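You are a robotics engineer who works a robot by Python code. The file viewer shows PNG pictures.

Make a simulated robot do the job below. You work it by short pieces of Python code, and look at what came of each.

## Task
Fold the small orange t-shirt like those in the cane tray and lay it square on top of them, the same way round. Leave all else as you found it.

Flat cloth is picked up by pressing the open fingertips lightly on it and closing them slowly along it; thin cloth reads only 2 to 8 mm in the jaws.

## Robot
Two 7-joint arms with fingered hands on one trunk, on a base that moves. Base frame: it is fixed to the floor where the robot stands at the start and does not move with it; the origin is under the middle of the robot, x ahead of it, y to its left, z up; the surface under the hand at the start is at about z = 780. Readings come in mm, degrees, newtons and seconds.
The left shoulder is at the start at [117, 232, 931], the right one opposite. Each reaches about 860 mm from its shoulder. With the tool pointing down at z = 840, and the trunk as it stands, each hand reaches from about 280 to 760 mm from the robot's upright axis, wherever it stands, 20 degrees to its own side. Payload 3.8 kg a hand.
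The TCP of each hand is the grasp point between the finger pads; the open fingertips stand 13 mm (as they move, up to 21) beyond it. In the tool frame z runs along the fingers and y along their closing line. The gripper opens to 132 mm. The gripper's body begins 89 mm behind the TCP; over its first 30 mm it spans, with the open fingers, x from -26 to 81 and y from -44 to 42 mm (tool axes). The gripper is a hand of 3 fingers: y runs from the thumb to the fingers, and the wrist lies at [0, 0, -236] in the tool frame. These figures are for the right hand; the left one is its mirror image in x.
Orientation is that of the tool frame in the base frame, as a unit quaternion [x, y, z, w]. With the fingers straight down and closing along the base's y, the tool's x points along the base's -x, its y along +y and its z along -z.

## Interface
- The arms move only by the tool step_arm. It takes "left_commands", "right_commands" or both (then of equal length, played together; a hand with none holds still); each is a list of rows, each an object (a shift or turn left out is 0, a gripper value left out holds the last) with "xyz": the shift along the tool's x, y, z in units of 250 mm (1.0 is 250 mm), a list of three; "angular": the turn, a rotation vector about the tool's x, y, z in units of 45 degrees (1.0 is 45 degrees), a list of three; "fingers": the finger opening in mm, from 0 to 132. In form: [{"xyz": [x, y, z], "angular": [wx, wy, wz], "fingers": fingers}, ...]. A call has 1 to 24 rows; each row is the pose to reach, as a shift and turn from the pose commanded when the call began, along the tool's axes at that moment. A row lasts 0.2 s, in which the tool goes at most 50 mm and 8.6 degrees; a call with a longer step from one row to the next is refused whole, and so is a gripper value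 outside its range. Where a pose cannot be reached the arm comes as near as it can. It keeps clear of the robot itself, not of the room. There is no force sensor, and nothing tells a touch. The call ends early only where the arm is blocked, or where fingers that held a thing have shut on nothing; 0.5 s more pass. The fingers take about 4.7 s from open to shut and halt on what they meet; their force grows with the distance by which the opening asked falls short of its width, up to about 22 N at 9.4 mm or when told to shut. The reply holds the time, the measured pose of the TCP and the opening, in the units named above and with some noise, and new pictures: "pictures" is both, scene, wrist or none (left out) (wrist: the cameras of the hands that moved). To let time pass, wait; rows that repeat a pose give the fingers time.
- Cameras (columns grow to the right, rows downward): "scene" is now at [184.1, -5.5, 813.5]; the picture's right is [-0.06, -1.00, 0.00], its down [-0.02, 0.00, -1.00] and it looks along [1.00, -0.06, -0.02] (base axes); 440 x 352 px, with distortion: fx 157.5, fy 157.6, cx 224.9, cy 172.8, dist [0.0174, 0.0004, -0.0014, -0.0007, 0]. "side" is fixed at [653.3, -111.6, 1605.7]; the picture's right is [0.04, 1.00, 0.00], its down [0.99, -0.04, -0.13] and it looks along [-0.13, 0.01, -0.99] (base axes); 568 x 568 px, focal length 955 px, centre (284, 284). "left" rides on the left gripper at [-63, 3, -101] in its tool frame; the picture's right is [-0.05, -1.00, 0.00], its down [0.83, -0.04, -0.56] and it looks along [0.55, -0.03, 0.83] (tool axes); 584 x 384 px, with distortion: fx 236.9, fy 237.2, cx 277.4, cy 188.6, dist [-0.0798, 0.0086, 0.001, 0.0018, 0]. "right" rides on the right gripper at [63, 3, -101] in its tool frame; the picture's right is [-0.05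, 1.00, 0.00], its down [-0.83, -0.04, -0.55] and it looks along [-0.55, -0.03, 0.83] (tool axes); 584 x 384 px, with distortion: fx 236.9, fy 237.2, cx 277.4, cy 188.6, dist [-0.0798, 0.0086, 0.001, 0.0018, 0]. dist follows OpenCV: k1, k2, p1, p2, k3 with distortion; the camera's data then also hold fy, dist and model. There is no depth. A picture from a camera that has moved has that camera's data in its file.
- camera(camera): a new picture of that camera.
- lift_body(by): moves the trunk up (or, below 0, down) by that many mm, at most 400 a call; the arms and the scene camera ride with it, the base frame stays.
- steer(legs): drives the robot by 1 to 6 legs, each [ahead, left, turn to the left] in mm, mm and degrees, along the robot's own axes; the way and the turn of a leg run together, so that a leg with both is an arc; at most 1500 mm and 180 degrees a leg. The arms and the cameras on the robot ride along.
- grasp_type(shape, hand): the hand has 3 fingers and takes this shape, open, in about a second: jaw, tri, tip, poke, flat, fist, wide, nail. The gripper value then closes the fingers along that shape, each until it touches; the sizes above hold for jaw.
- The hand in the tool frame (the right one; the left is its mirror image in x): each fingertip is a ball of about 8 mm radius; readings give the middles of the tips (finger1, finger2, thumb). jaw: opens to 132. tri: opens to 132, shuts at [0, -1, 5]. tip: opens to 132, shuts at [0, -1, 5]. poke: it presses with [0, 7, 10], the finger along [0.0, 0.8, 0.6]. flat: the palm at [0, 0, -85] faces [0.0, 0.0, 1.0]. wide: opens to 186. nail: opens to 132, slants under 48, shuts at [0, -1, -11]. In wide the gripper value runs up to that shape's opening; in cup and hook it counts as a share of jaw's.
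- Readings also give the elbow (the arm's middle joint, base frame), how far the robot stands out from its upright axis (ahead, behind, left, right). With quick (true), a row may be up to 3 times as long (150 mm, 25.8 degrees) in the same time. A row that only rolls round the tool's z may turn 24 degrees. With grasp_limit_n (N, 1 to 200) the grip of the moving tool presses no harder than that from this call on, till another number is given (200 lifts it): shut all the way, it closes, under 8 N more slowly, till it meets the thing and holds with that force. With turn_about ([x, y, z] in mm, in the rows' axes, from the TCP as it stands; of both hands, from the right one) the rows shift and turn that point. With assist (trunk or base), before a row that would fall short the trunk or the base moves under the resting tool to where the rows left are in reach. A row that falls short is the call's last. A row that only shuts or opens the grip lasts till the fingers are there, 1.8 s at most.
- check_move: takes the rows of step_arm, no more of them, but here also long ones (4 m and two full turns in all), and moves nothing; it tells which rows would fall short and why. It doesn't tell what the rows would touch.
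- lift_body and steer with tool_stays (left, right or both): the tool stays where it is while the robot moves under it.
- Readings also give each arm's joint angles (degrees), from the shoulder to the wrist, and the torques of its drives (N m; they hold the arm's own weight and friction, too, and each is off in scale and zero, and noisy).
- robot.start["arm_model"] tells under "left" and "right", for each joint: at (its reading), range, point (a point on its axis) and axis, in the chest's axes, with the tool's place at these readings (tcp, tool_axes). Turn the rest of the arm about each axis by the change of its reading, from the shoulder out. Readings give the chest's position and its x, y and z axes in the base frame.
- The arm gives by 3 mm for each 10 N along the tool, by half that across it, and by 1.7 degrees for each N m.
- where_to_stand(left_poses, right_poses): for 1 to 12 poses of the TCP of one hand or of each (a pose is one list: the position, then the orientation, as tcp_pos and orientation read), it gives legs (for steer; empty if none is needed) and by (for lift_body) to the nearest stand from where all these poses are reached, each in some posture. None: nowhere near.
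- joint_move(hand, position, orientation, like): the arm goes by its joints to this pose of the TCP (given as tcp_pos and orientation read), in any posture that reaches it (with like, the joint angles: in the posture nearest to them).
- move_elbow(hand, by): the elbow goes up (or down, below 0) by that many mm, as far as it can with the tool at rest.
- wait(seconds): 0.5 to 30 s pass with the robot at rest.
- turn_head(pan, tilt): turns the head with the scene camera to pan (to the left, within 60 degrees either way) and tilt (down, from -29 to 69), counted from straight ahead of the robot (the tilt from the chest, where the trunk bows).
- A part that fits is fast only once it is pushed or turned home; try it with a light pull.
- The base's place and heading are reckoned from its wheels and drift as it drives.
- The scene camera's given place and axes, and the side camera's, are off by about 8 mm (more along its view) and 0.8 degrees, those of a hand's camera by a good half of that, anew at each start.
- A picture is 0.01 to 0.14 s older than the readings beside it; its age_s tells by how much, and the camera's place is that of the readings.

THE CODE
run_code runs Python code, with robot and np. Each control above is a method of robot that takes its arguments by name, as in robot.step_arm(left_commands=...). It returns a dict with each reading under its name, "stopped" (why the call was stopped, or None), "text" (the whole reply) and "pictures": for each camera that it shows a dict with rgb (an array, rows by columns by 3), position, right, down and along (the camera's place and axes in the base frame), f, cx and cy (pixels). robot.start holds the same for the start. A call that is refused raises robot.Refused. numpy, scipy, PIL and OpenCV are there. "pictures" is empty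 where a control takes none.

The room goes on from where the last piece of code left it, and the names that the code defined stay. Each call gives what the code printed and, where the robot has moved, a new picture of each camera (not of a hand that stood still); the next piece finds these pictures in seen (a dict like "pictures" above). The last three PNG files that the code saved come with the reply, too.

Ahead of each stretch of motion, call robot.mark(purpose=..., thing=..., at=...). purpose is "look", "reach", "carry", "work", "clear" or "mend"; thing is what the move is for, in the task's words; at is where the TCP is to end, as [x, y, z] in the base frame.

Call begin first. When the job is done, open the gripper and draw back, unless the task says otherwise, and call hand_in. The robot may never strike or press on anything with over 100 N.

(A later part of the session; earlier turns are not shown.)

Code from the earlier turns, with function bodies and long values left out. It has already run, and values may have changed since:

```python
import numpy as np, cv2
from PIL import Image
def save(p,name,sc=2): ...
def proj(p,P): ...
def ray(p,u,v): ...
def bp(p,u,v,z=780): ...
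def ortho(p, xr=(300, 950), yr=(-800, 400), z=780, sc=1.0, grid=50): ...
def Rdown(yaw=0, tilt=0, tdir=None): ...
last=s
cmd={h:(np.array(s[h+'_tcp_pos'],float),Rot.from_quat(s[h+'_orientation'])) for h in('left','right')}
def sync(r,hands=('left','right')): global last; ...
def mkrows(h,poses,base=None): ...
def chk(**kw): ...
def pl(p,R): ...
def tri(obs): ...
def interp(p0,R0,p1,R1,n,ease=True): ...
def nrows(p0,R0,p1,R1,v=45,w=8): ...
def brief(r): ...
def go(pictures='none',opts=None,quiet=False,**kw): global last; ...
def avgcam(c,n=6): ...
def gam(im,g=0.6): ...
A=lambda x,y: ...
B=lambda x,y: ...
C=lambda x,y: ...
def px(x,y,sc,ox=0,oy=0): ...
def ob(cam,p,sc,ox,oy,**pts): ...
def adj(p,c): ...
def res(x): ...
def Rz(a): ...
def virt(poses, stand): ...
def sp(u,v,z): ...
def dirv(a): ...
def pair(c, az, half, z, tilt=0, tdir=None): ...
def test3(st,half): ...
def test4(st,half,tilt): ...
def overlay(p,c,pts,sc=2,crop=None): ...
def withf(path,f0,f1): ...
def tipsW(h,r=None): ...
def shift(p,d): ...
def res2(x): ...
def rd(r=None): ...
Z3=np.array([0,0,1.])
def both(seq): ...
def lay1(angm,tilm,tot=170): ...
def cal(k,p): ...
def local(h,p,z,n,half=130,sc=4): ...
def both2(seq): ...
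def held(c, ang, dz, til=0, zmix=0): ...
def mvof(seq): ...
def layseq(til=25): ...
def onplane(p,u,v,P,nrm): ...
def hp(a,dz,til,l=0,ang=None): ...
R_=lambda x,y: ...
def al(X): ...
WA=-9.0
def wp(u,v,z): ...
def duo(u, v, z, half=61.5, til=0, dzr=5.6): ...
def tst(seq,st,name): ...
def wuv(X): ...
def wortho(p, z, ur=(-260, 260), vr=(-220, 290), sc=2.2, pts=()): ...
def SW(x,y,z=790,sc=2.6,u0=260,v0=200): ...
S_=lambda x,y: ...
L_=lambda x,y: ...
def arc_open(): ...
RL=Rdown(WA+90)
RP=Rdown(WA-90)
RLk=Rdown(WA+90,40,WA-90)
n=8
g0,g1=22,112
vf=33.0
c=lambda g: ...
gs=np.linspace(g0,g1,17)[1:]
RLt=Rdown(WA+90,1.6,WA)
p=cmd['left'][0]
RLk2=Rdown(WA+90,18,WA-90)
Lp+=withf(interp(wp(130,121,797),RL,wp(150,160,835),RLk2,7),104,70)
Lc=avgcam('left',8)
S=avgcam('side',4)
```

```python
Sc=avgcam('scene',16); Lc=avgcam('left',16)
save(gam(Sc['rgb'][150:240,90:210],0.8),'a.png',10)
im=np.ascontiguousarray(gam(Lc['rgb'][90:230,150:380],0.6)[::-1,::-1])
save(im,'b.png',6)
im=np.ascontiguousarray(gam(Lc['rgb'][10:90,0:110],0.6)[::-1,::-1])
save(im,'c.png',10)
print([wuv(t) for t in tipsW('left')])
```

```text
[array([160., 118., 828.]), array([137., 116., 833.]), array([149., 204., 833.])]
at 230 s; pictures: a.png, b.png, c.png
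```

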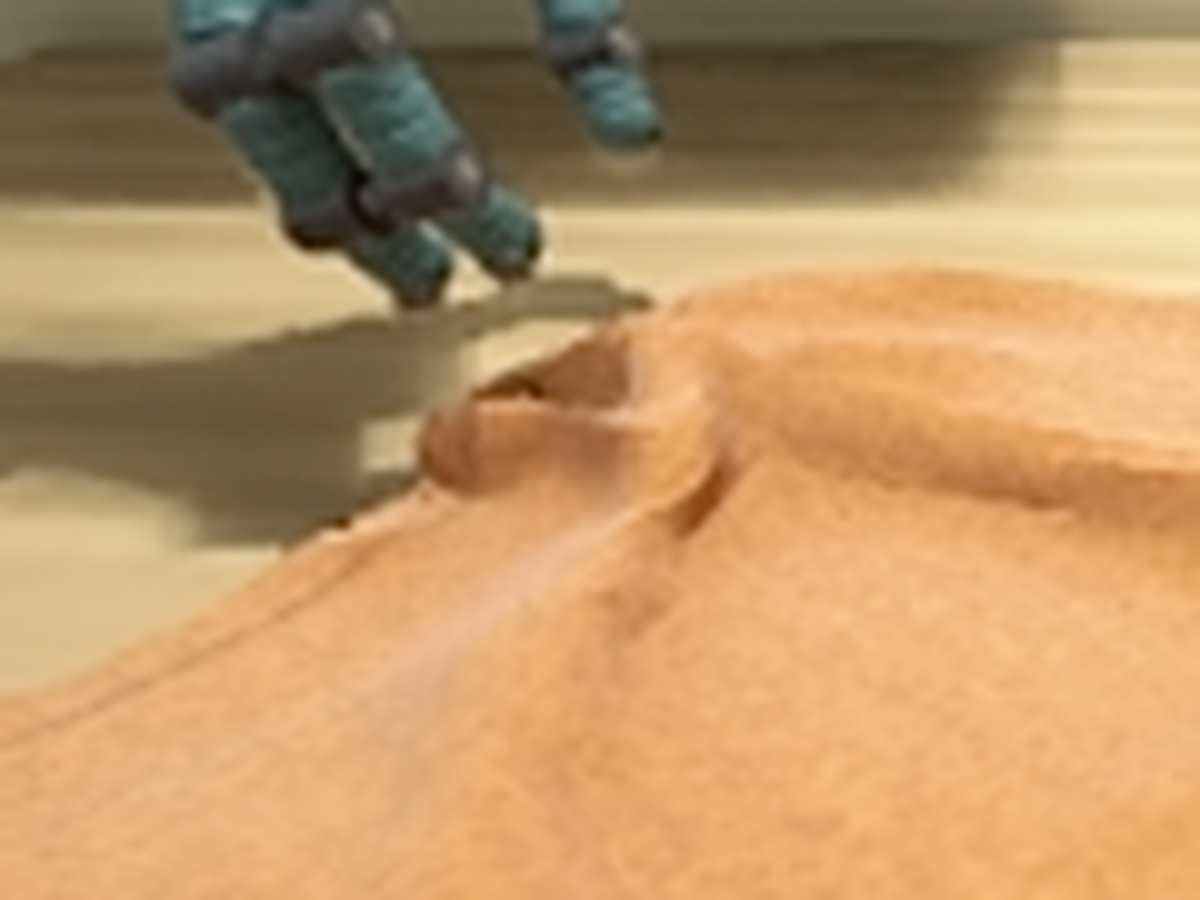

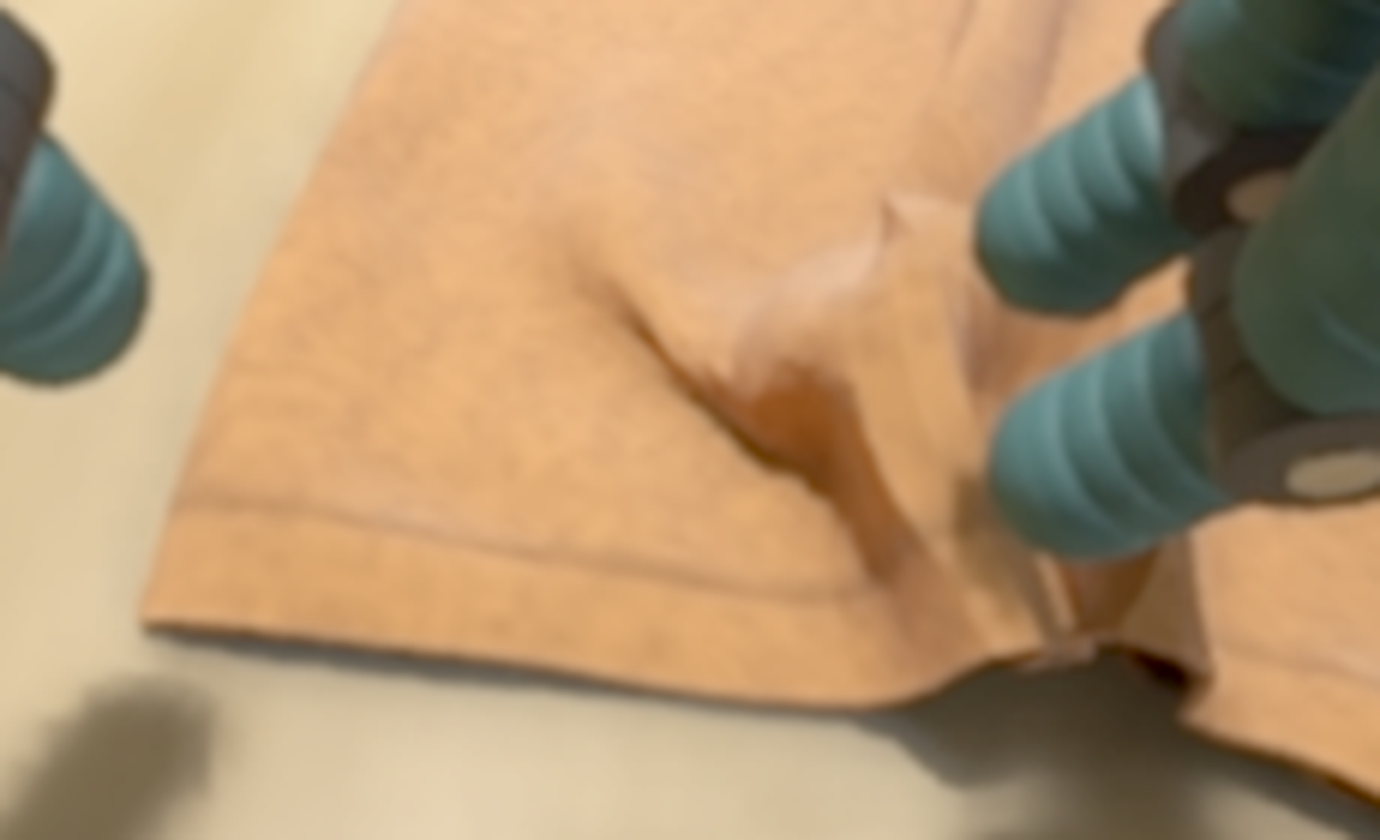

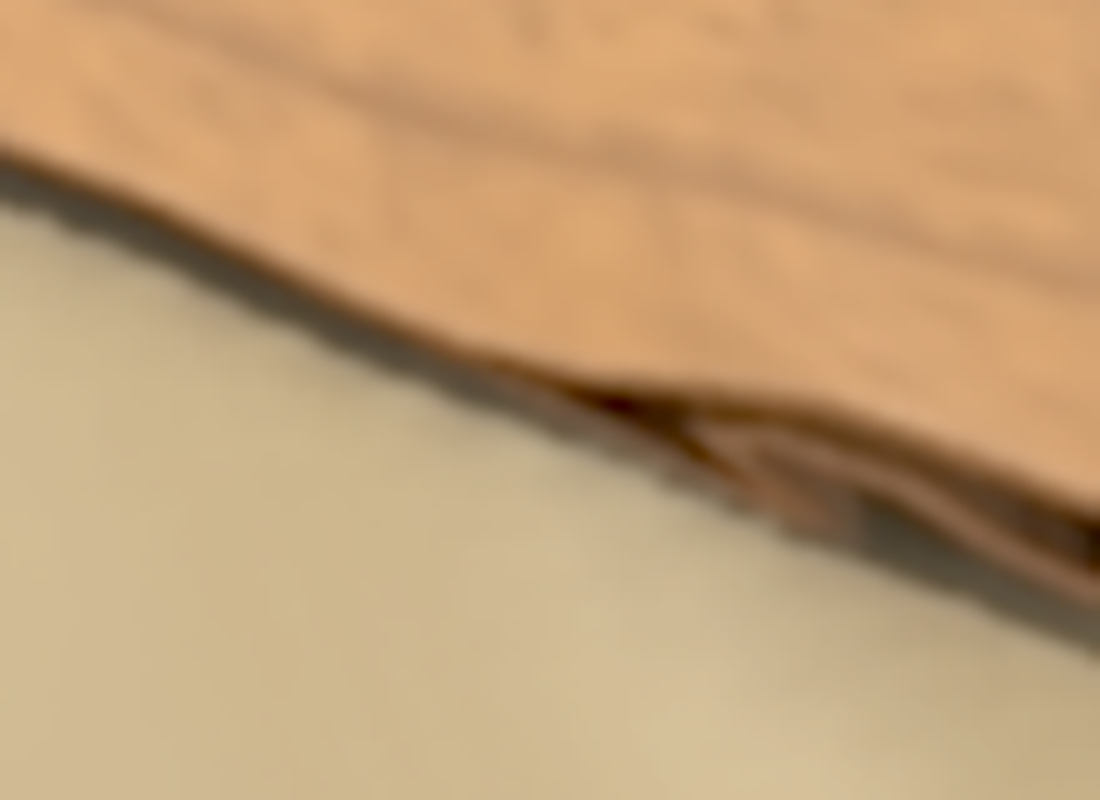

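```python
RH=Rdown(WA+64)
robot.mark(purpose='reach',thing='orange t-shirt near hem corner',at=[float(x) for x in wp(166,21,790)])
n=9
Lp=interp(cmd['left'][0],cmd['left'][1],wp(166,21,818),RH,n)
Lp=[(q[0]+Z3*16*np.sin(np.pi*(i+1)/n),q[1]) for i,q in enumerate(Lp)]
r=go(left=withf(Lp,68,38),quiet=True); rd()
Lc=avgcam('left',4)
Image.fromarray(wortho(cal('left',Lc),784,ur=(60,240),vr=(-70,110),sc=5,pts=tipsW('left'))).save('b.png')
```

```text
left dz 0.6 z 818.6 gap 37.0 tips [[-12.2, 27.3, 5.7], [12.2, 26.5, 5.2], [0.7, -27.3, 4.4]] tq [10.36, 2.65, 7.64, -0.61, -0.13, 0.15, -0.02]
right dz 3.3 z 797.3 gap 36.4 tips [[12.7, 24.1, 4.8], [-12.5, 26.0, 5.2], [0.0, -26.5, 4.6]] tq [14.21, 3.71, 3.93, -0.69, 0.08, -0.07, 0.0]
at 232 s; pictures: scene, left, side, b.png
```

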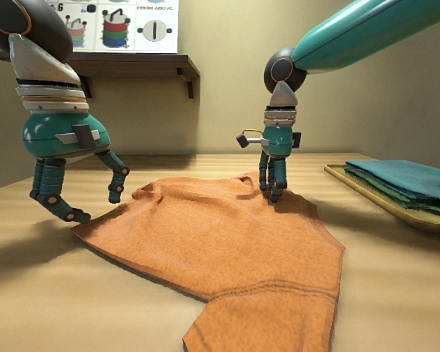

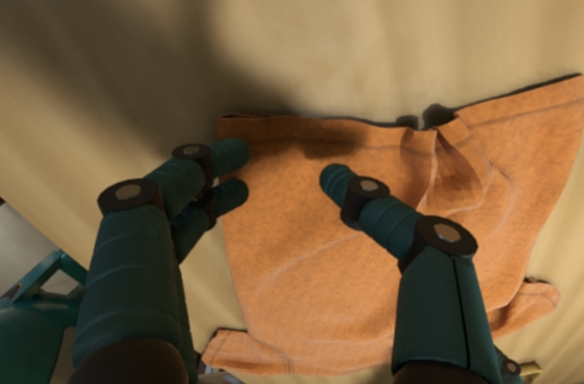

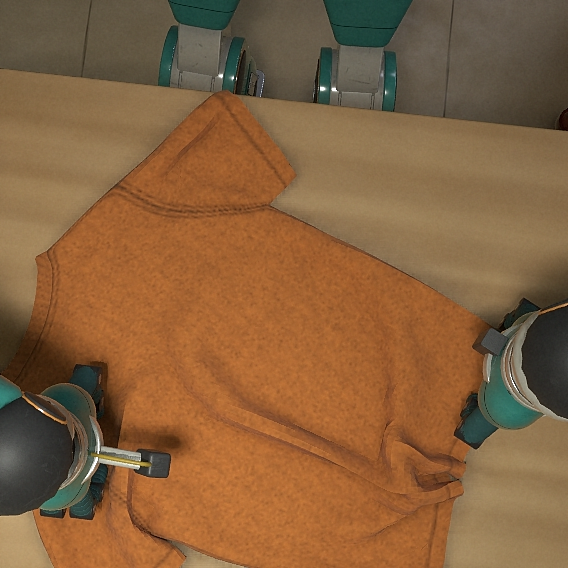

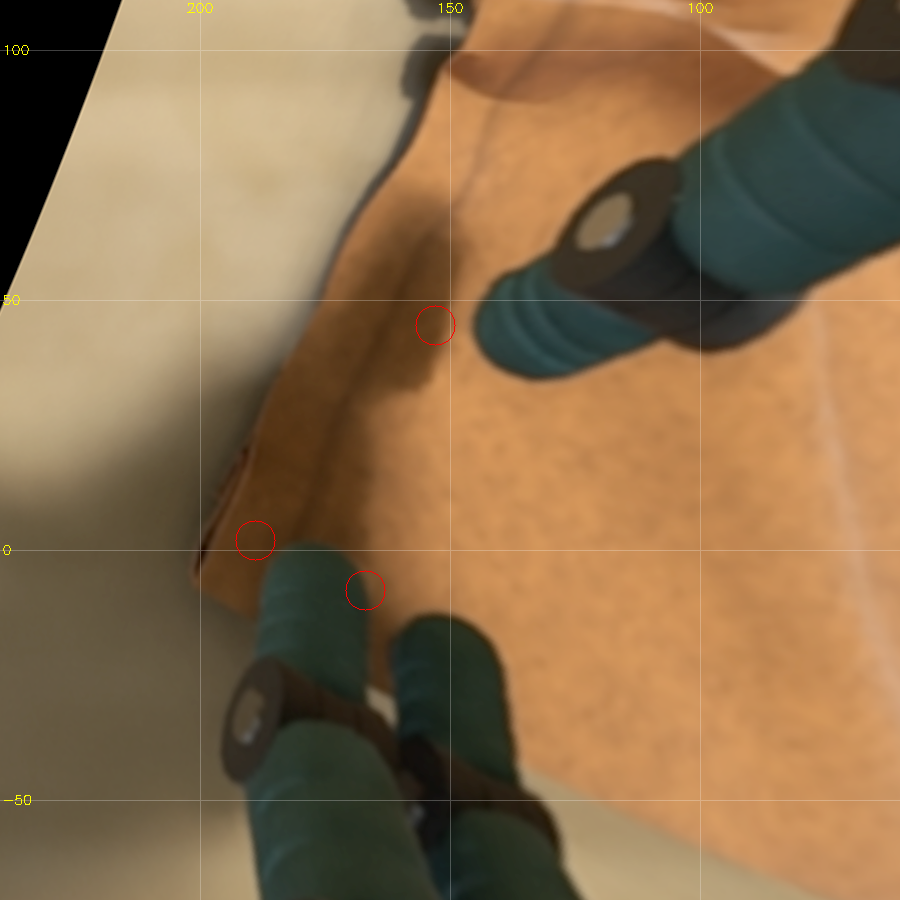

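```python
pp=wp(167,16,790.3)
path=interp(cmd['left'][0],RH,wp(167,16,799),RH,3)+interp(wp(167,16,799),RH,pp,RH,2)+[(pp,RH)]
r=go(left=withf(path,38,38),quiet=True); rd()
r=go(left=[(pp,RH,f) for f in list(np.linspace(34,0,9))+[0,0]],quiet=True); rd()
if r['left_finger_gap']>2.5:
    robot.mark(purpose='mend',thing='orange t-shirt near hem corner',at=[float(x) for x in wp(172,-85,802)])
    n=9
    Lp=interp(pp,RH,wp(172,-85,802),Rdown(WA+84),n)
    Lp=[(np.array([q[0][0],q[0][1],min(802,790.3+5*(i+1))]),q[1],0) for i,q in enumerate(Lp)]
    r=go(left=Lp,quiet=True); rd()
S=avgcam('side',4)
Image.fromarray(wortho(cal('side',S),783,ur=(-290,240),vr=(-240,240),sc=2.2)).save('c.png')
```

```text
left dz 2.5 z 792.8 gap 38.4 tips [[-12.2, 27.3, 5.7], [12.2, 26.5, 5.2], [0.0, -28.0, 4.2]] tq [8.74, 2.28, 5.41, 0.18, -0.17, -0.31, -0.07]
right dz 3.3 z 797.3 gap 36.4 tips [[12.7, 24.1, 4.8], [-12.5, 26.0, 5.2], [0.0, -26.5, 4.6]] tq [14.29, 3.82, 3.85, -0.52, 0.14, -0.11, 0.01]
left dz 1.2 z 791.5 gap 8.7 tips [[-12.1, 8.2, 3.0], [11.3, 6.5, 3.7], [-1.1, -6.1, 1.2]] tq [9.08, 3.78, 6.92, 0.47, -0.2, 0.0, -0.01]
right dz 3.4 z 797.4 gap 36.4 tips [[12.7, 24.1, 4.8], [-12.5, 26.0, 5.2], [0.0, -26.5, 4.6]] tq [14.07, 3.58, 3.92, -0.89, 0.06, -0.08, -0.02]
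left dz -0.1 z 801.9 gap 8.4 tips [[-11.8, 6.4, 2.7], [11.3, 6.5, 3.7], [-1.1, -6.1, 1.2]] tq [7.25, 3.49, 5.75, 1.39, -0.04, 0.23, -0.01]
right dz 3.4 z 797.4 gap 36.4 tips [[12.7, 24.1, 4.8], [-12.5, 26.0, 5.2], [0.0, -26.5, 4.6]] tq [14.16, 3.52, 3.87, -0.9, 0.04, -0.11, -0.01]
at 239 s; pictures: scene, left, side, c.png
```

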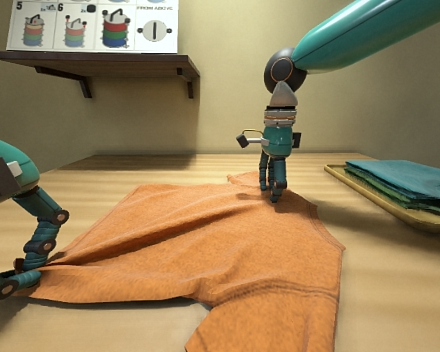

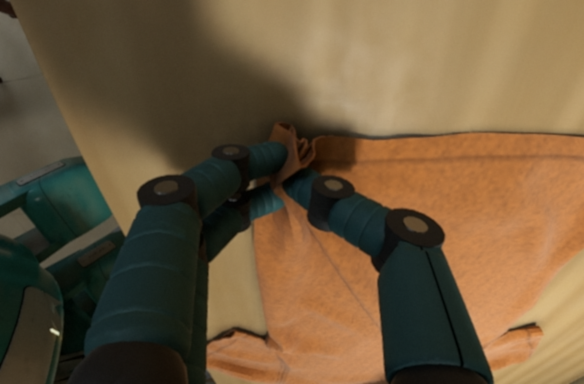

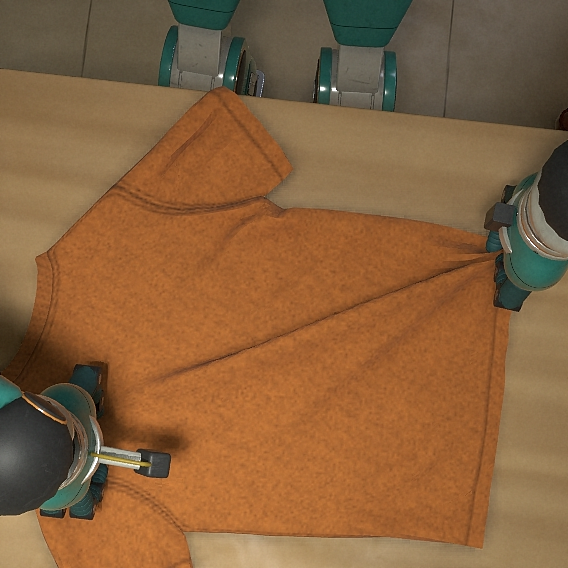

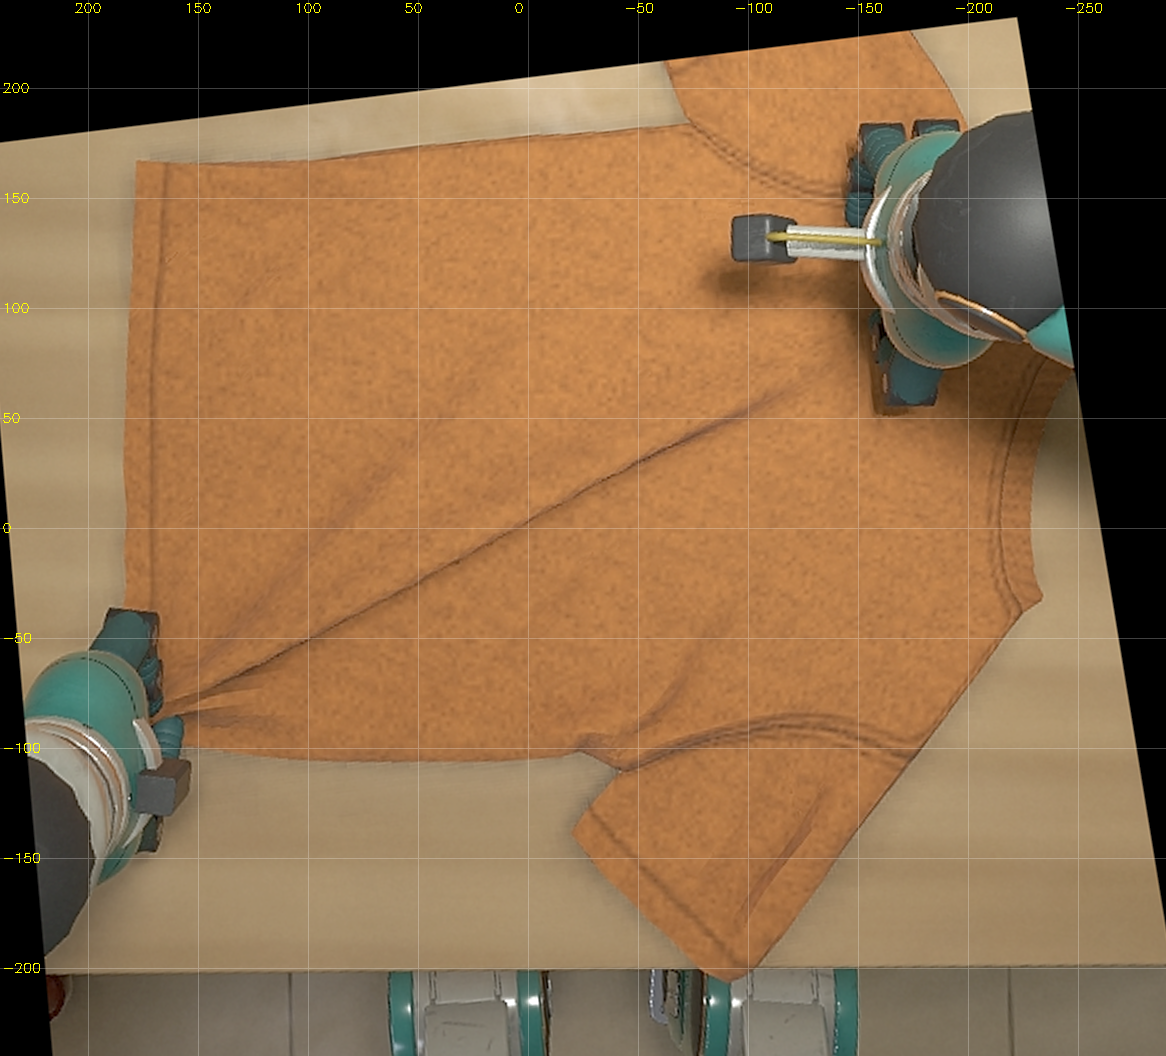

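```python
am=robot.start['arm_model']
for h in('left','right'):
    js=am[h]['joints'] if isinstance(am[h],dict) and 'joints' in am[h] else am[h]
    print(h,[(j['range']) for j in js] if isinstance(js,list) else js)
brief(last)
def T(h,poses):
    seq=[];p0,R0=cmd[h]
    for p,R in poses:
        ang=np.degrees((R0.inv()*R).magnitude()); k=max(1,int(np.ceil(ang/60)))
        seq+=interp(p0,R0,p,R,k,ease=False); p0,R0=p,R
    return chk(**{h:seq}).split('\n')[0]
for y in (180,170,160):
    for pit in (45,60):
        print('L',y,pit,T('left',[(wp(160,-125,800),Rdown(WA+y)),(wp(160,-95,840),Rdown(WA+y,pit/2,WA+180)),(wp(160,-30,815),Rdown(WA+y,pit,WA+180))]))
for pit in (30,45,60):
    print('R',pit,T('right',[(wp(-120,0,850),Rdown(WA-40)),(wp(-95,-175,800),Rdown(WA+10)),(wp(-125,-200,815),Rdown(WA+20)),(wp(-125,-80,920),Rdown(WA,pit/2,WA+180)),(wp(-125,70,815),Rdown(WA-20,pit,WA+180))]))
```

```text
left {'at': [152.19, 70.33, -91.5, 83.53, -65.81, 101.34, -43.96], 'range': [[-66.0, 170.0], [-23.0, 147.0], [-147.0, 147.0], [2.0, 144.0], [-164.0, 164.0], [-115.0, 115.0], [-172.0, 172.0]], 'point': [[20.0, 173.9, 0.0], [29.5, 231.5, 36.7], [56.6, 290.3, 108.6], [131.5, 404.4, 290.8], [178.9, 357.7, 365.1], [264.9, 215.0, 479.9], [298.2, 215.2, 436.1]], 'axis': [[0.0, -0.9553, -0.2955], [-0.8845, -0.1379, 0.4457], [-0.2799, -0.6076, -0.7434], [0.8744, 0.1583, -0.4586], [-0.4253, 0.705, -0.5676], [0.5713, 0.6955, 0.4358], [-0.6047, -0.0024, 0.7965]], 'slides': [False, False, False, False, False, False, False], 'tcp': [407.8, 215.6, 291.7], 'tool_axes': [[-0.7965, -0.0019, -0.6047], [-0.003, 1.0, 0.0008], [0.6047, 0.0024, -0.7965]]}
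right {'at': [155.15, 88.18, -76.85, 123.24, 127.06, -103.25, -16.68], 'range': [[-66.0, 170.0], [-23.0, 147.0], [-147.0, 147.0], [2.0, 144.0], [-164.0, 164.0], [-115.0, 115.0], [-172.0, 172.0]], 'point': [[20.0, -173.9, 0.0], [28.6, -231.4, 37.2], [41.8, -310.3, 91.5], [78.0, -477.4, 241.8], [91.6, -399.5, 302.7], [106.9, -211.2, 375.1], [140.7, -210.8, 331.7]], 'axis': [[0.0, -0.9553, 0.2955], [0.9074, -0.1242, -0.4014], [0.1369, -0.8159, 0.5618], [-0.974, -0.0076, 0.2263], [0.0758, 0.9308, 0.3577], [0.7572, -0.2872, 0.5867], [0.6142, 0.007, -0.7892]], 'slides': [False, False, False, False, False, False, False], 'tcp': [252.1, -209.5, 188.6], 'tool_axes': [[-0.7892, 0.0002, -0.6142], [-0.0042, 1.0, 0.0057], [0.6142, 0.007, -0.7892]]}
t 238.9 stopped None
left [521.9, 82.9, 801.9] cmd [523.   83.2 802. ] gap 8.4 q [103.5, 81.4, -101.0, 138.8, -103.3, 65.0, 75.7] elb [496.0, 351.1, 1170.0]
right [671.5, -275.9, 797.4] cmd [ 671.5 -276.5  794. ] gap 36.4 q [110.4, 46.3, -98.6, 87.1, 97.1, -66.6, 62.3] elb [482.0, -479.2, 1147.1]
chest [182.5, -96.7, 1116.6] base [154.6, -90.2, -8.7]
["left joints allow a turn about the tool's z of: [250.0, -90.0]"]
L 180 45 every row is in reach
L 180 60 every row is in reach
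L 170 45 every row is in reach
L 170 60 every row is in reach
L 160 45 every row is in reach
L 160 60 every row is in reach
R 30 right hand would fall short: row 3 (row 3: joint 4 at its end (1 is at the shoulder); short by 15.0 mm and 3.0 degrees; another posture of the arm reaches the last pose; with assist the robot looks for a place from which the rows are in reach)
R 45 right hand would fall short: row 3 (row 3: joint 4 at its end (1 is at the shoulder); short by 15.0 mm and 3.0 degrees; another posture of the arm reaches the last pose; with assist the robot looks for a place from which the rows are in reach)
R 60 right hand would fall short: row 3, 5 (row 3: joint 4 at its end (1 is at the shoulder); short by 15.0 mm and 3.0 degrees; no clear posture reaches the last pose from here; it does with the base 100.0 mm ahead and 0.0 to the left; it does with the tool turned by [2.0, -28.0, -11.0] degrees about the base axes; with assist the robot looks for a place from which the rows are in reach)
at 239 s; pictures: scene, side
```

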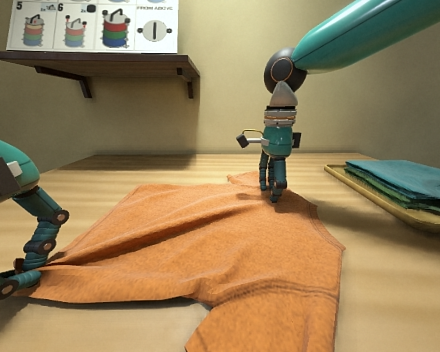

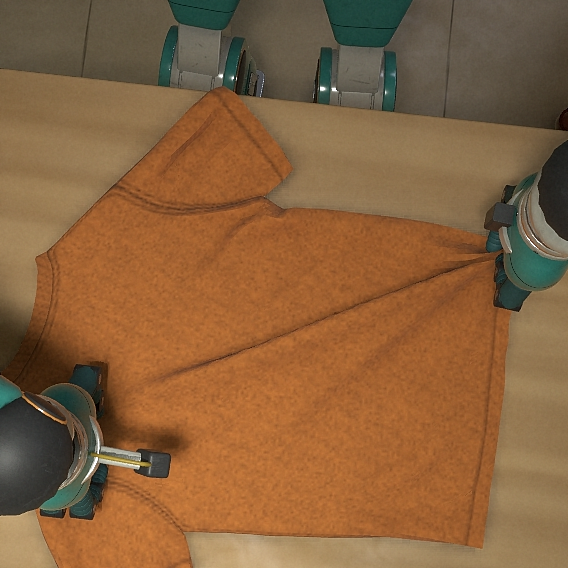

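```python
robot.mark(purpose='reach',thing='orange t-shirt near sleeve and hem corner',at=[float(x) for x in wp(-85,-164,795)])
RL84=cmd['left'][1]
Lp=withf(interp(cmd['left'][0],RL84,wp(169,-97,791.5),RL84,4),0,0)
Lp+=[(wp(169-1.5*(i+1)/8,-97-16*(i+1)/8,791.5),RL84,8+32*(i+1)/8) for i in range(8)]
Lp+=[(wp(167.5,-113,791.5),RL84,40)]
RHn=Rdown(WA+178)
L2=interp(wp(167.5,-113,806),RL84,wp(152,-122,826),RHn,11,ease=False)
Lp+=[(wp(167.5,-113,797),RL84,40)]
n=len(Lp)
RSn=Rdown(WA-39)
p0=cmd['right'][0]; p1=wp(-85,-164,824)
Rp=[(p0+Z3*4,RP,37),(p0+Z3*14,RP,37)]
m=n-2
Rp+=[(q[0]+Z3*28*np.sin(np.pi*(i+1)/m),q[1],37) for i,q in enumerate(interp(p0+Z3*14,RP,p1,RSn,m))]
t=chk(left=Lp,right=Rp); print(t)
if 'every row' in t:
    r=go(left=Lp,right=Rp,quiet=True); rd()
    S=avgcam('side',4); Lc=avgcam('left',4); Rc=avgcam('right',4)
    Image.fromarray(wortho(cal('side',S),783,ur=(-290,240),vr=(-240,240),sc=2.2)).save('c.png')
    Image.fromarray(wortho(cal('left',Lc),784,ur=(60,240),vr=(-190,-10),sc=5,pts=tipsW('left'))).save('b.png')
    Image.fromarray(wortho(cal('right',Rc),784,ur=(-190,10),vr=(-240,-60),sc=5,pts=tipsW('right'))).save('a.png')
```

```text
every row is in reach
left fingertips at the last pose, as now bent (base frame): [[491.0, 96.0, 794.0], [485.0, 73.0, 794.0], [500.0, 81.0, 796.0]]
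right fingertips at the last pose, as now bent (base frame): [[413.0, -134.0, 819.0], [431.0, -151.0, 819.0], [384.0, -177.0, 820.0]]
left dz -0.2 z 796.8 gap 28.0 tips [[-11.8, 20.4, 5.9], [12.5, 19.4, 5.0], [0.2, -21.2, 2.8]] tq [7.19, 2.89, 5.28, 1.33, -0.08, -0.1, -0.04]
right dz 0.3 z 824.3 gap 37.5 tips [[11.4, 25.8, 5.3], [-12.5, 26.0, 5.2], [-0.4, -27.6, 3.8]] tq [12.95, 2.48, 4.97, 0.37, 0.03, 0.08, 0.01]
at 242 s; pictures: scene, right, left, side, c.png, b.png, a.png
```

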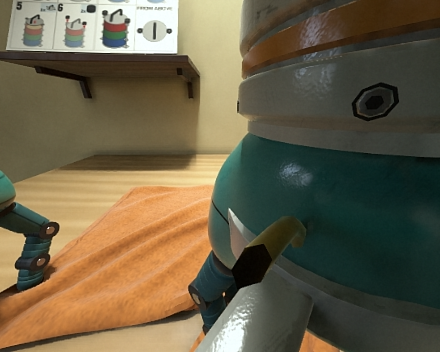

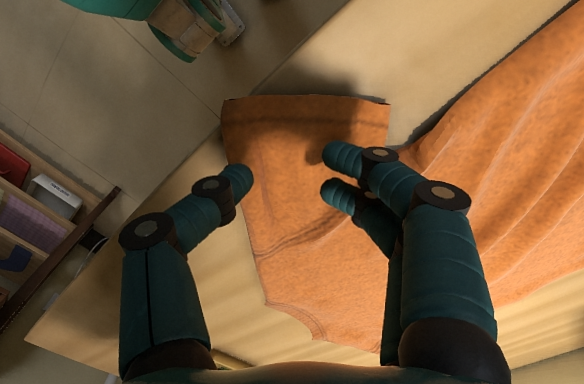

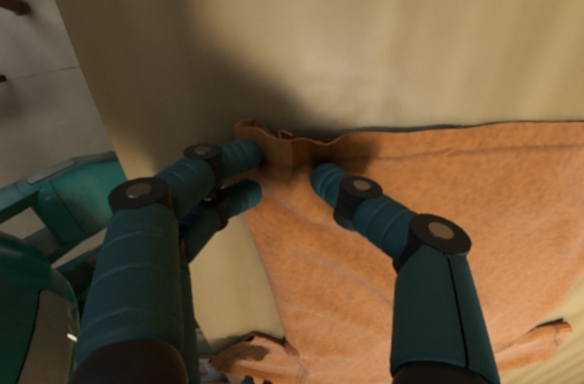

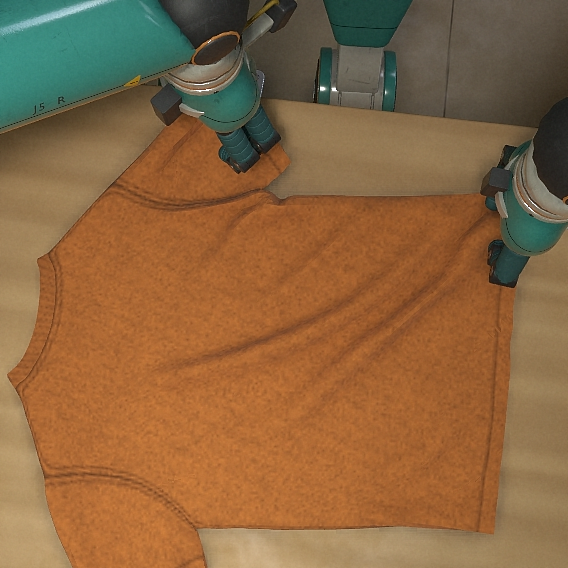

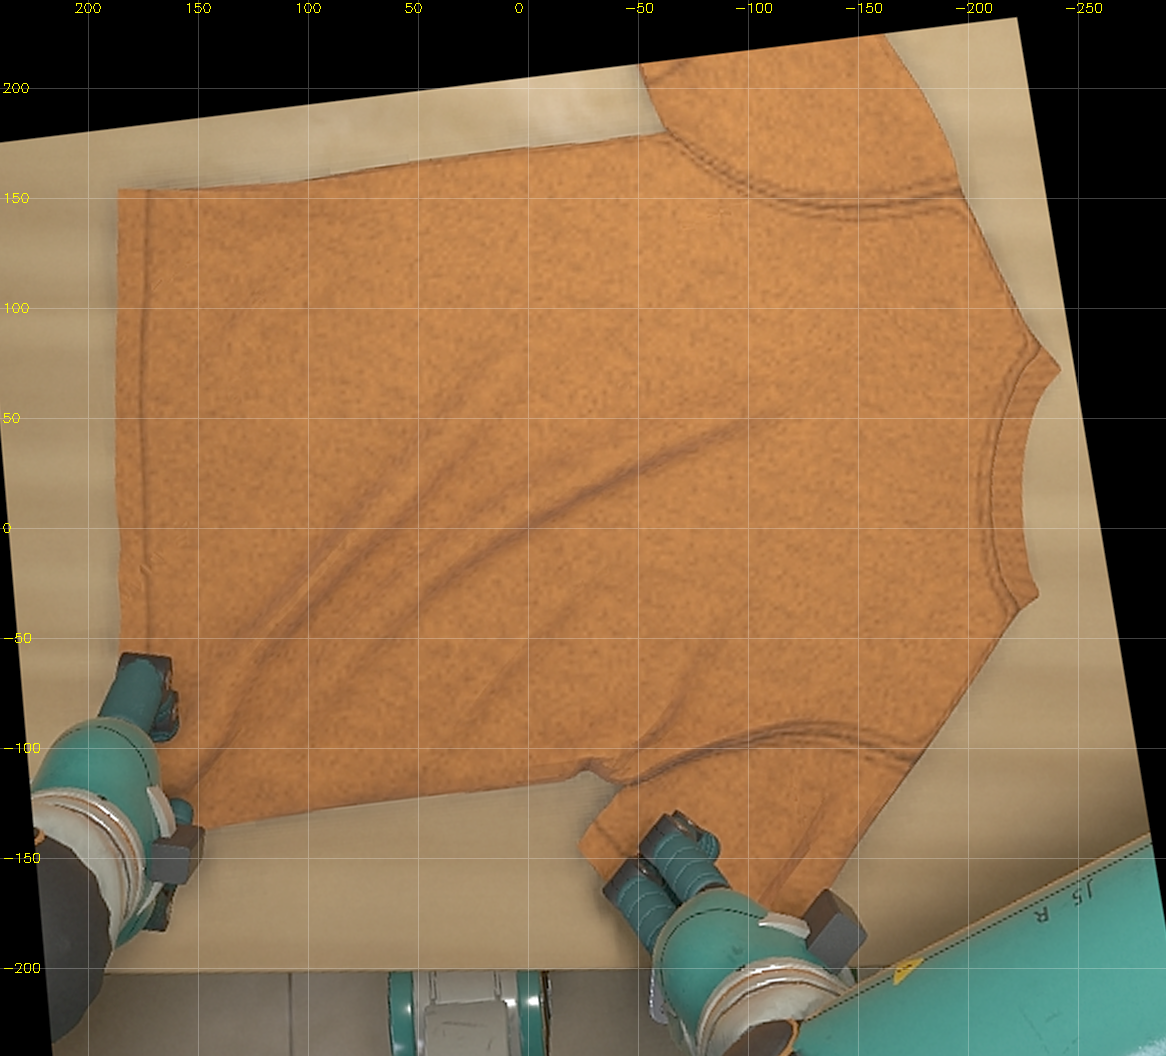

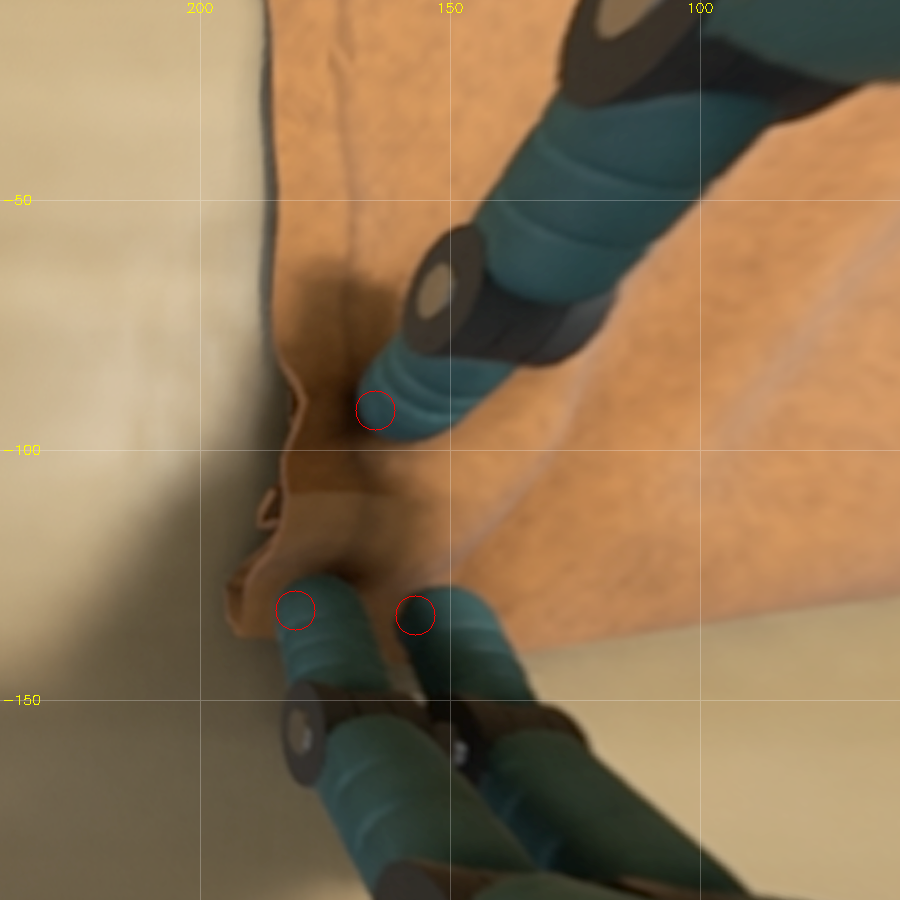

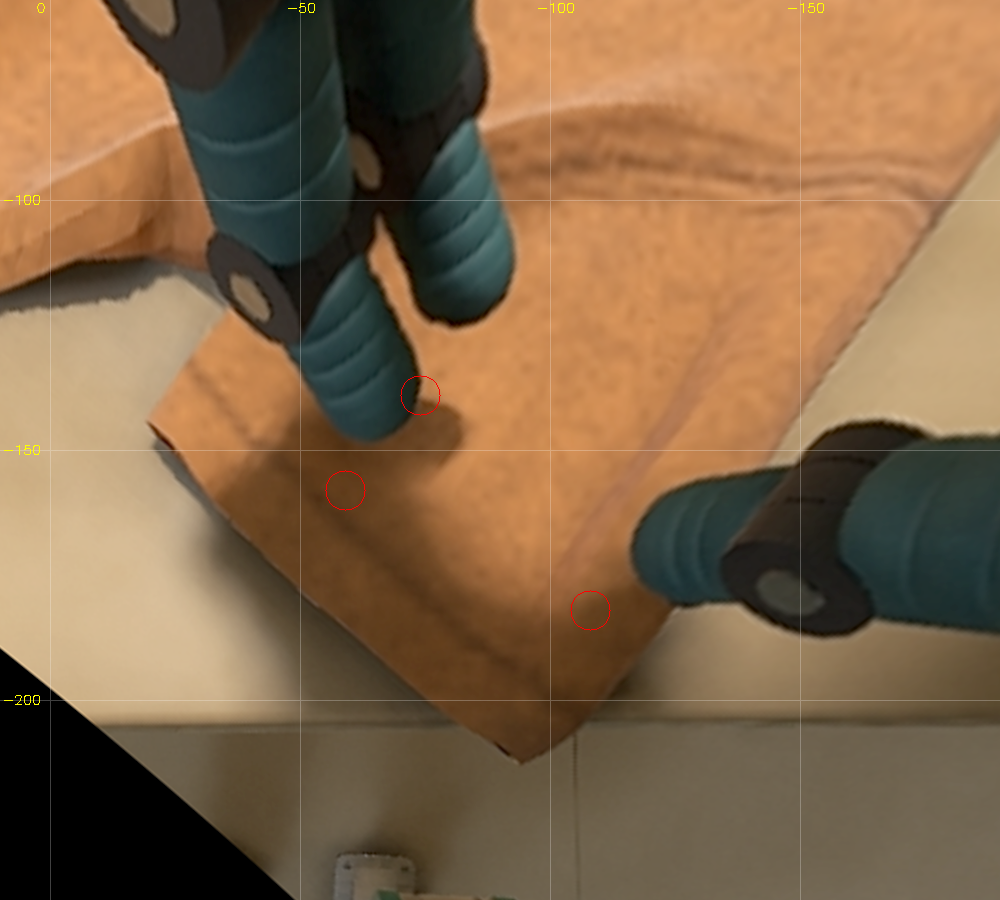

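```python
RHn=Rdown(WA+178)
Lp=[(wp(167,-113,804),cmd['left'][1],38),(wp(166,-113,814),cmd['left'][1],37)]
L2=interp(wp(166,-113,814),cmd['left'][1],wp(153,-115,816),RHn,11,ease=False)
Lp+=[(q[0]+Z3*10*np.sin(np.pi*(i+1)/11),q[1],37) for i,q in enumerate(L2)]
t=chk(left=Lp); print(t)
if 'every row' in t:
    r=go(left=Lp,quiet=False); rd()
    Lc=avgcam('left',4)
    Image.fromarray(wortho(cal('left',Lc),784,ur=(60,240),vr=(-190,-10),sc=5,pts=tipsW('left'))).save('b.png')
```

```text
left hand would fall short: row 13 (row 13: joint 4, 7 at its end (1 is at the shoulder); short by 4.0 mm and 9.0 degrees; another posture of the arm reaches the last pose; with assist the robot looks for a place from which the rows are in reach)
left fingertips at the last pose, as now bent (base frame): [[474.0, 51.0, 811.0], [498.0, 47.0, 811.0], [494.0, 91.0, 813.0]]
at 242 s; pictures: scene, side
```

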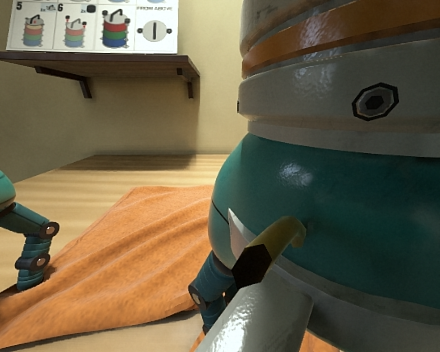

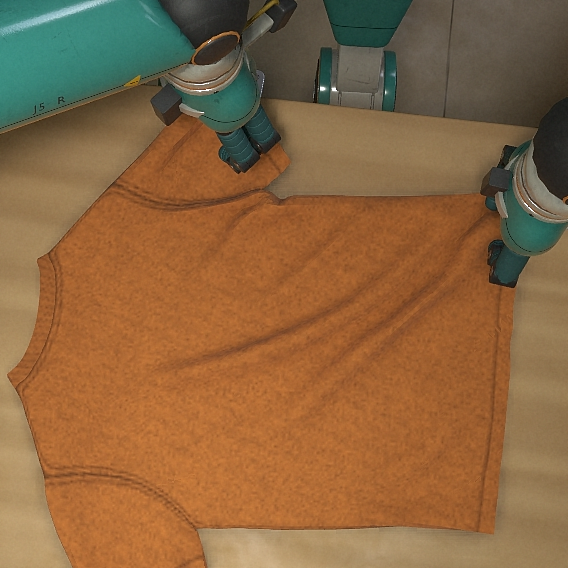

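```python
def TV(h,poses,back):
    b=last['robot x, y, heading']; st=(b[0]-back*np.cos(np.radians(b[2])),b[1]-back*np.sin(np.radians(b[2])),b[2])
    return T(h,virt(poses,st))
for back in (45,60,80):
    print(back,'Lnear',TV('left',[(wp(153,-115,816),Rdown(WA+130)),(wp(153,-115,791),Rdown(WA+186)),(wp(153,-135,805),Rdown(WA+180)),(wp(155,-95,840),Rdown(WA+180,30,WA+180)),(wp(155,-60,814),Rdown(WA+180,62,WA+180))],back))
    print(back,'Rnear',TV('right',[(wp(-90,-168,795),Rdown(WA-39)),(wp(-120,-195,810),Rdown(WA-31)),(wp(-120,-80,900),Rdown(WA-90,15,WA+90)),(wp(-120,35,812),Rdown(WA-150,25,WA+90))],back))
    print(back,'Lfar',TV('left',[(wp(153,130,791),Rdown(WA)),(wp(155,90,840),Rdown(WA,30,WA)),(wp(155,55,814),Rdown(WA,62,WA))],back))
    print(back,'Rfar',TV('right',[(wp(-115,235,795),Rdown(WA+30)),(wp(-115,110,900),Rdown(WA+90,15,WA+90)),(wp(-115,-5,815),Rdown(WA+150,25,WA+90))],back))
```

```text
45 Lnear every row is in reach
45 Rnear every row is in reach
45 Lfar left hand would fall short: row 4 (row 4: joint 5 at its end (1 is at the shoulder); short by 18.0 mm and 13.0 degrees; another posture of the arm reaches the last pose; with assist the robot looks for a place from which the rows are in reach)
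45 Rfar right hand would fall short: row 2, 3 (row 2: the arm is stretched; short by 38.0 mm and 6.0 degrees; another posture of the arm reaches the last pose; with assist the robot looks for a place from which the rows are in reach)
60 Lnear every row is in reach
60 Rnear every row is in reach
60 Lfar left hand would fall short: row 4 (row 4: joint 5 at its end (1 is at the shoulder); short by 16.0 mm and 13.0 degrees; another posture of the arm reaches the last pose; with assist the robot looks for a place from which the rows are in reach)
60 Rfar right hand would fall short: row 2, 3 (row 2: the arm is stretched; short by 51.0 mm and 8.0 degrees; another posture of the arm reaches the last pose; with assist the robot looks for a place from which the rows are in reach)
80 Lnear every row is in reach
80 Rnear every row is in reach
80 Lfar left hand would fall short: row 4 (row 4: joint 5 at its end (1 is at the shoulder); short by 15.0 mm and 12.0 degrees; another posture of the arm reaches the last pose; with assist the robot looks for a place from which the rows are in reach)
80 Rfar right hand would fall short: row 2, 3 (row 2: the arm is stretched; short by 72.0 mm and 10.0 degrees; another posture of the arm reaches the last pose; with assist the robot looks for a place from which the rows are in reach)
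at 242 s; pictures: scene, side
```

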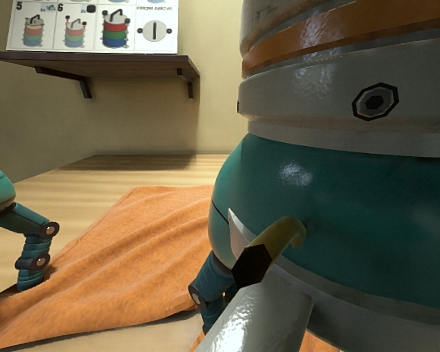

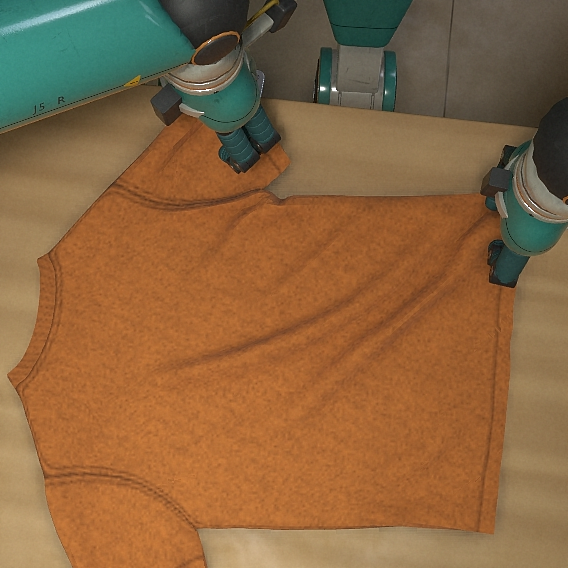

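```python
for y,m in [(178,14),(178,18),(174,12),(170,12),(166,11)]:
    RHn=Rdown(WA+y)
    Lp=[(wp(167,-113,804),cmd['left'][1],38),(wp(166,-113,812),cmd['left'][1],37)]
    L2=interp(wp(166,-113,812),cmd['left'][1],wp(153,-114,810),RHn,m,ease=False)
    Lp+=[(q[0]+Z3*8*np.sin(np.pi*(i+1)/m),q[1],37) for i,q in enumerate(L2)]
    Lp+=[(wp(153,-114,800),RHn,37),(wp(153,-114,791),RHn,37),(wp(153,-128,803),Rdown(WA+y,10,WA+180),37),(wp(153,-60,814),Rdown(WA+y,60,WA+180),37)]
    print(y,m,chk(left=Lp).split('\n')[0])
```

```text
178 14 left hand would fall short: row 16 (row 16: joint 4, 7 at its end (1 is at the shoulder); short by 3.0 mm and 7.0 degrees; another posture of the arm reaches the last pose; with assist the robot looks for a place from which the rows are in reach)
178 18 left hand would fall short: row 20 (row 20: joint 4, 7 at its end (1 is at the shoulder); short by 3.0 mm and 5.0 degrees; another posture of the arm reaches the last pose; with assist the robot looks for a place from which the rows are in reach)
174 12 left hand would fall short: row 14 (row 14: joint 4, 7 at its end (1 is at the shoulder); short by 2.0 mm and 4.0 degrees; another posture of the arm reaches the last pose; with assist the robot looks for a place from which the rows are in reach)
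170 12 every row is in reach
166 11 every row is in reach
at 242 s; pictures: scene, side
```

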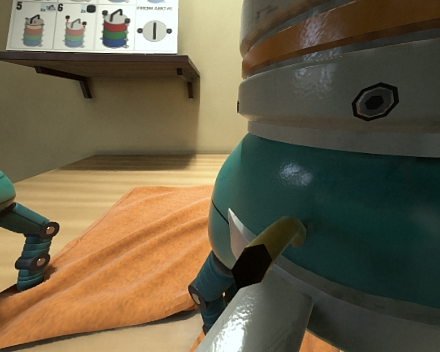

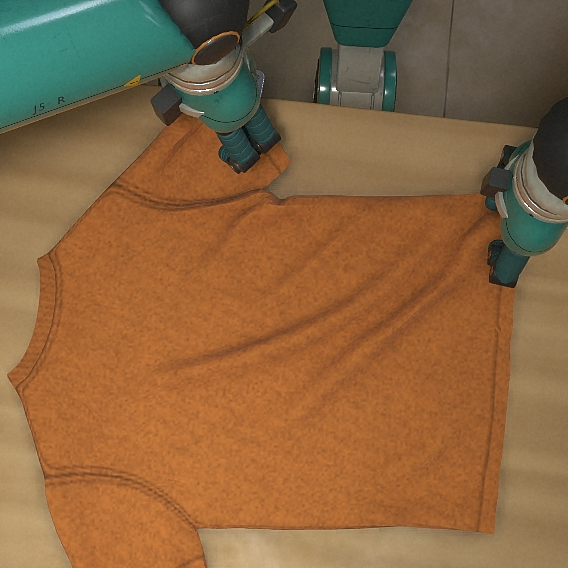

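```python
RHn=Rdown(WA+170); m=12
Lp=[(wp(167,-113,804),cmd['left'][1],38),(wp(166,-113,812),cmd['left'][1],37)]
L2=interp(wp(166,-113,812),cmd['left'][1],wp(153,-112,810),RHn,m,ease=False)
Lp+=[(q[0]+Z3*10*np.sin(np.pi*(i+1)/m),q[1],37) for i,q in enumerate(L2)]
Rp=[(cmd['right'][0],RSn,37)]*10+withf(interp(cmd['right'][0],RSn,wp(-90,-168,810),RSn,4),37,37)
r=go(left=Lp,right=Rp,quiet=False); rd()
Lc=avgcam('left',4); Rc=avgcam('right',4)
Image.fromarray(wortho(cal('left',Lc),784,ur=(60,240),vr=(-190,-10),sc=5,pts=tipsW('left'))).save('b.png')
Image.fromarray(wortho(cal('right',Rc),784,ur=(-190,10),vr=(-240,-60),sc=5,pts=tipsW('right'))).save('a.png')
```

```text
t 245.6 stopped None
left [493.0, 68.1, 810.4] cmd [493.3  68.6 810. ] gap 37.2 q [120.8, 75.9, -119.6, 143.8, -105.1, 57.5, 172.2] elb [513.8, 316.0, 1213.1]
right [398.9, -163.8, 810.2] cmd [ 400.  -162.6  810. ] gap 37.5 q [116.8, 36.2, -99.9, 137.7, 77.8, -67.4, 76.3] elb [502.9, -418.0, 1165.9]
chest [183.1, -97.2, 1115.9] base [154.6, -90.2, -8.7]
["left joints allow a turn about the tool's z of: [350.0, 0.0]", "right joints allow a turn about the tool's z of: [100.0, -250.0]"]
left dz 0.4 z 810.4 gap 37.2 tips [[-11.5, 26.4, 4.6], [11.9, 25.8, 4.6], [0.1, -26.9, 4.9]] tq [7.95, 1.11, 5.29, 1.15, -0.07, 0.06, 0.06]
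right dz 0.2 z 810.2 gap 37.5 tips [[11.4, 25.8, 5.3], [-12.5, 26.0, 5.2], [-0.4, -27.6, 3.8]] tq [13.39, 3.39, 5.05, 0.94, 0.07, -0.03, 0.03]
at 246 s; pictures: scene, right, left, side, b.png, a.png
```

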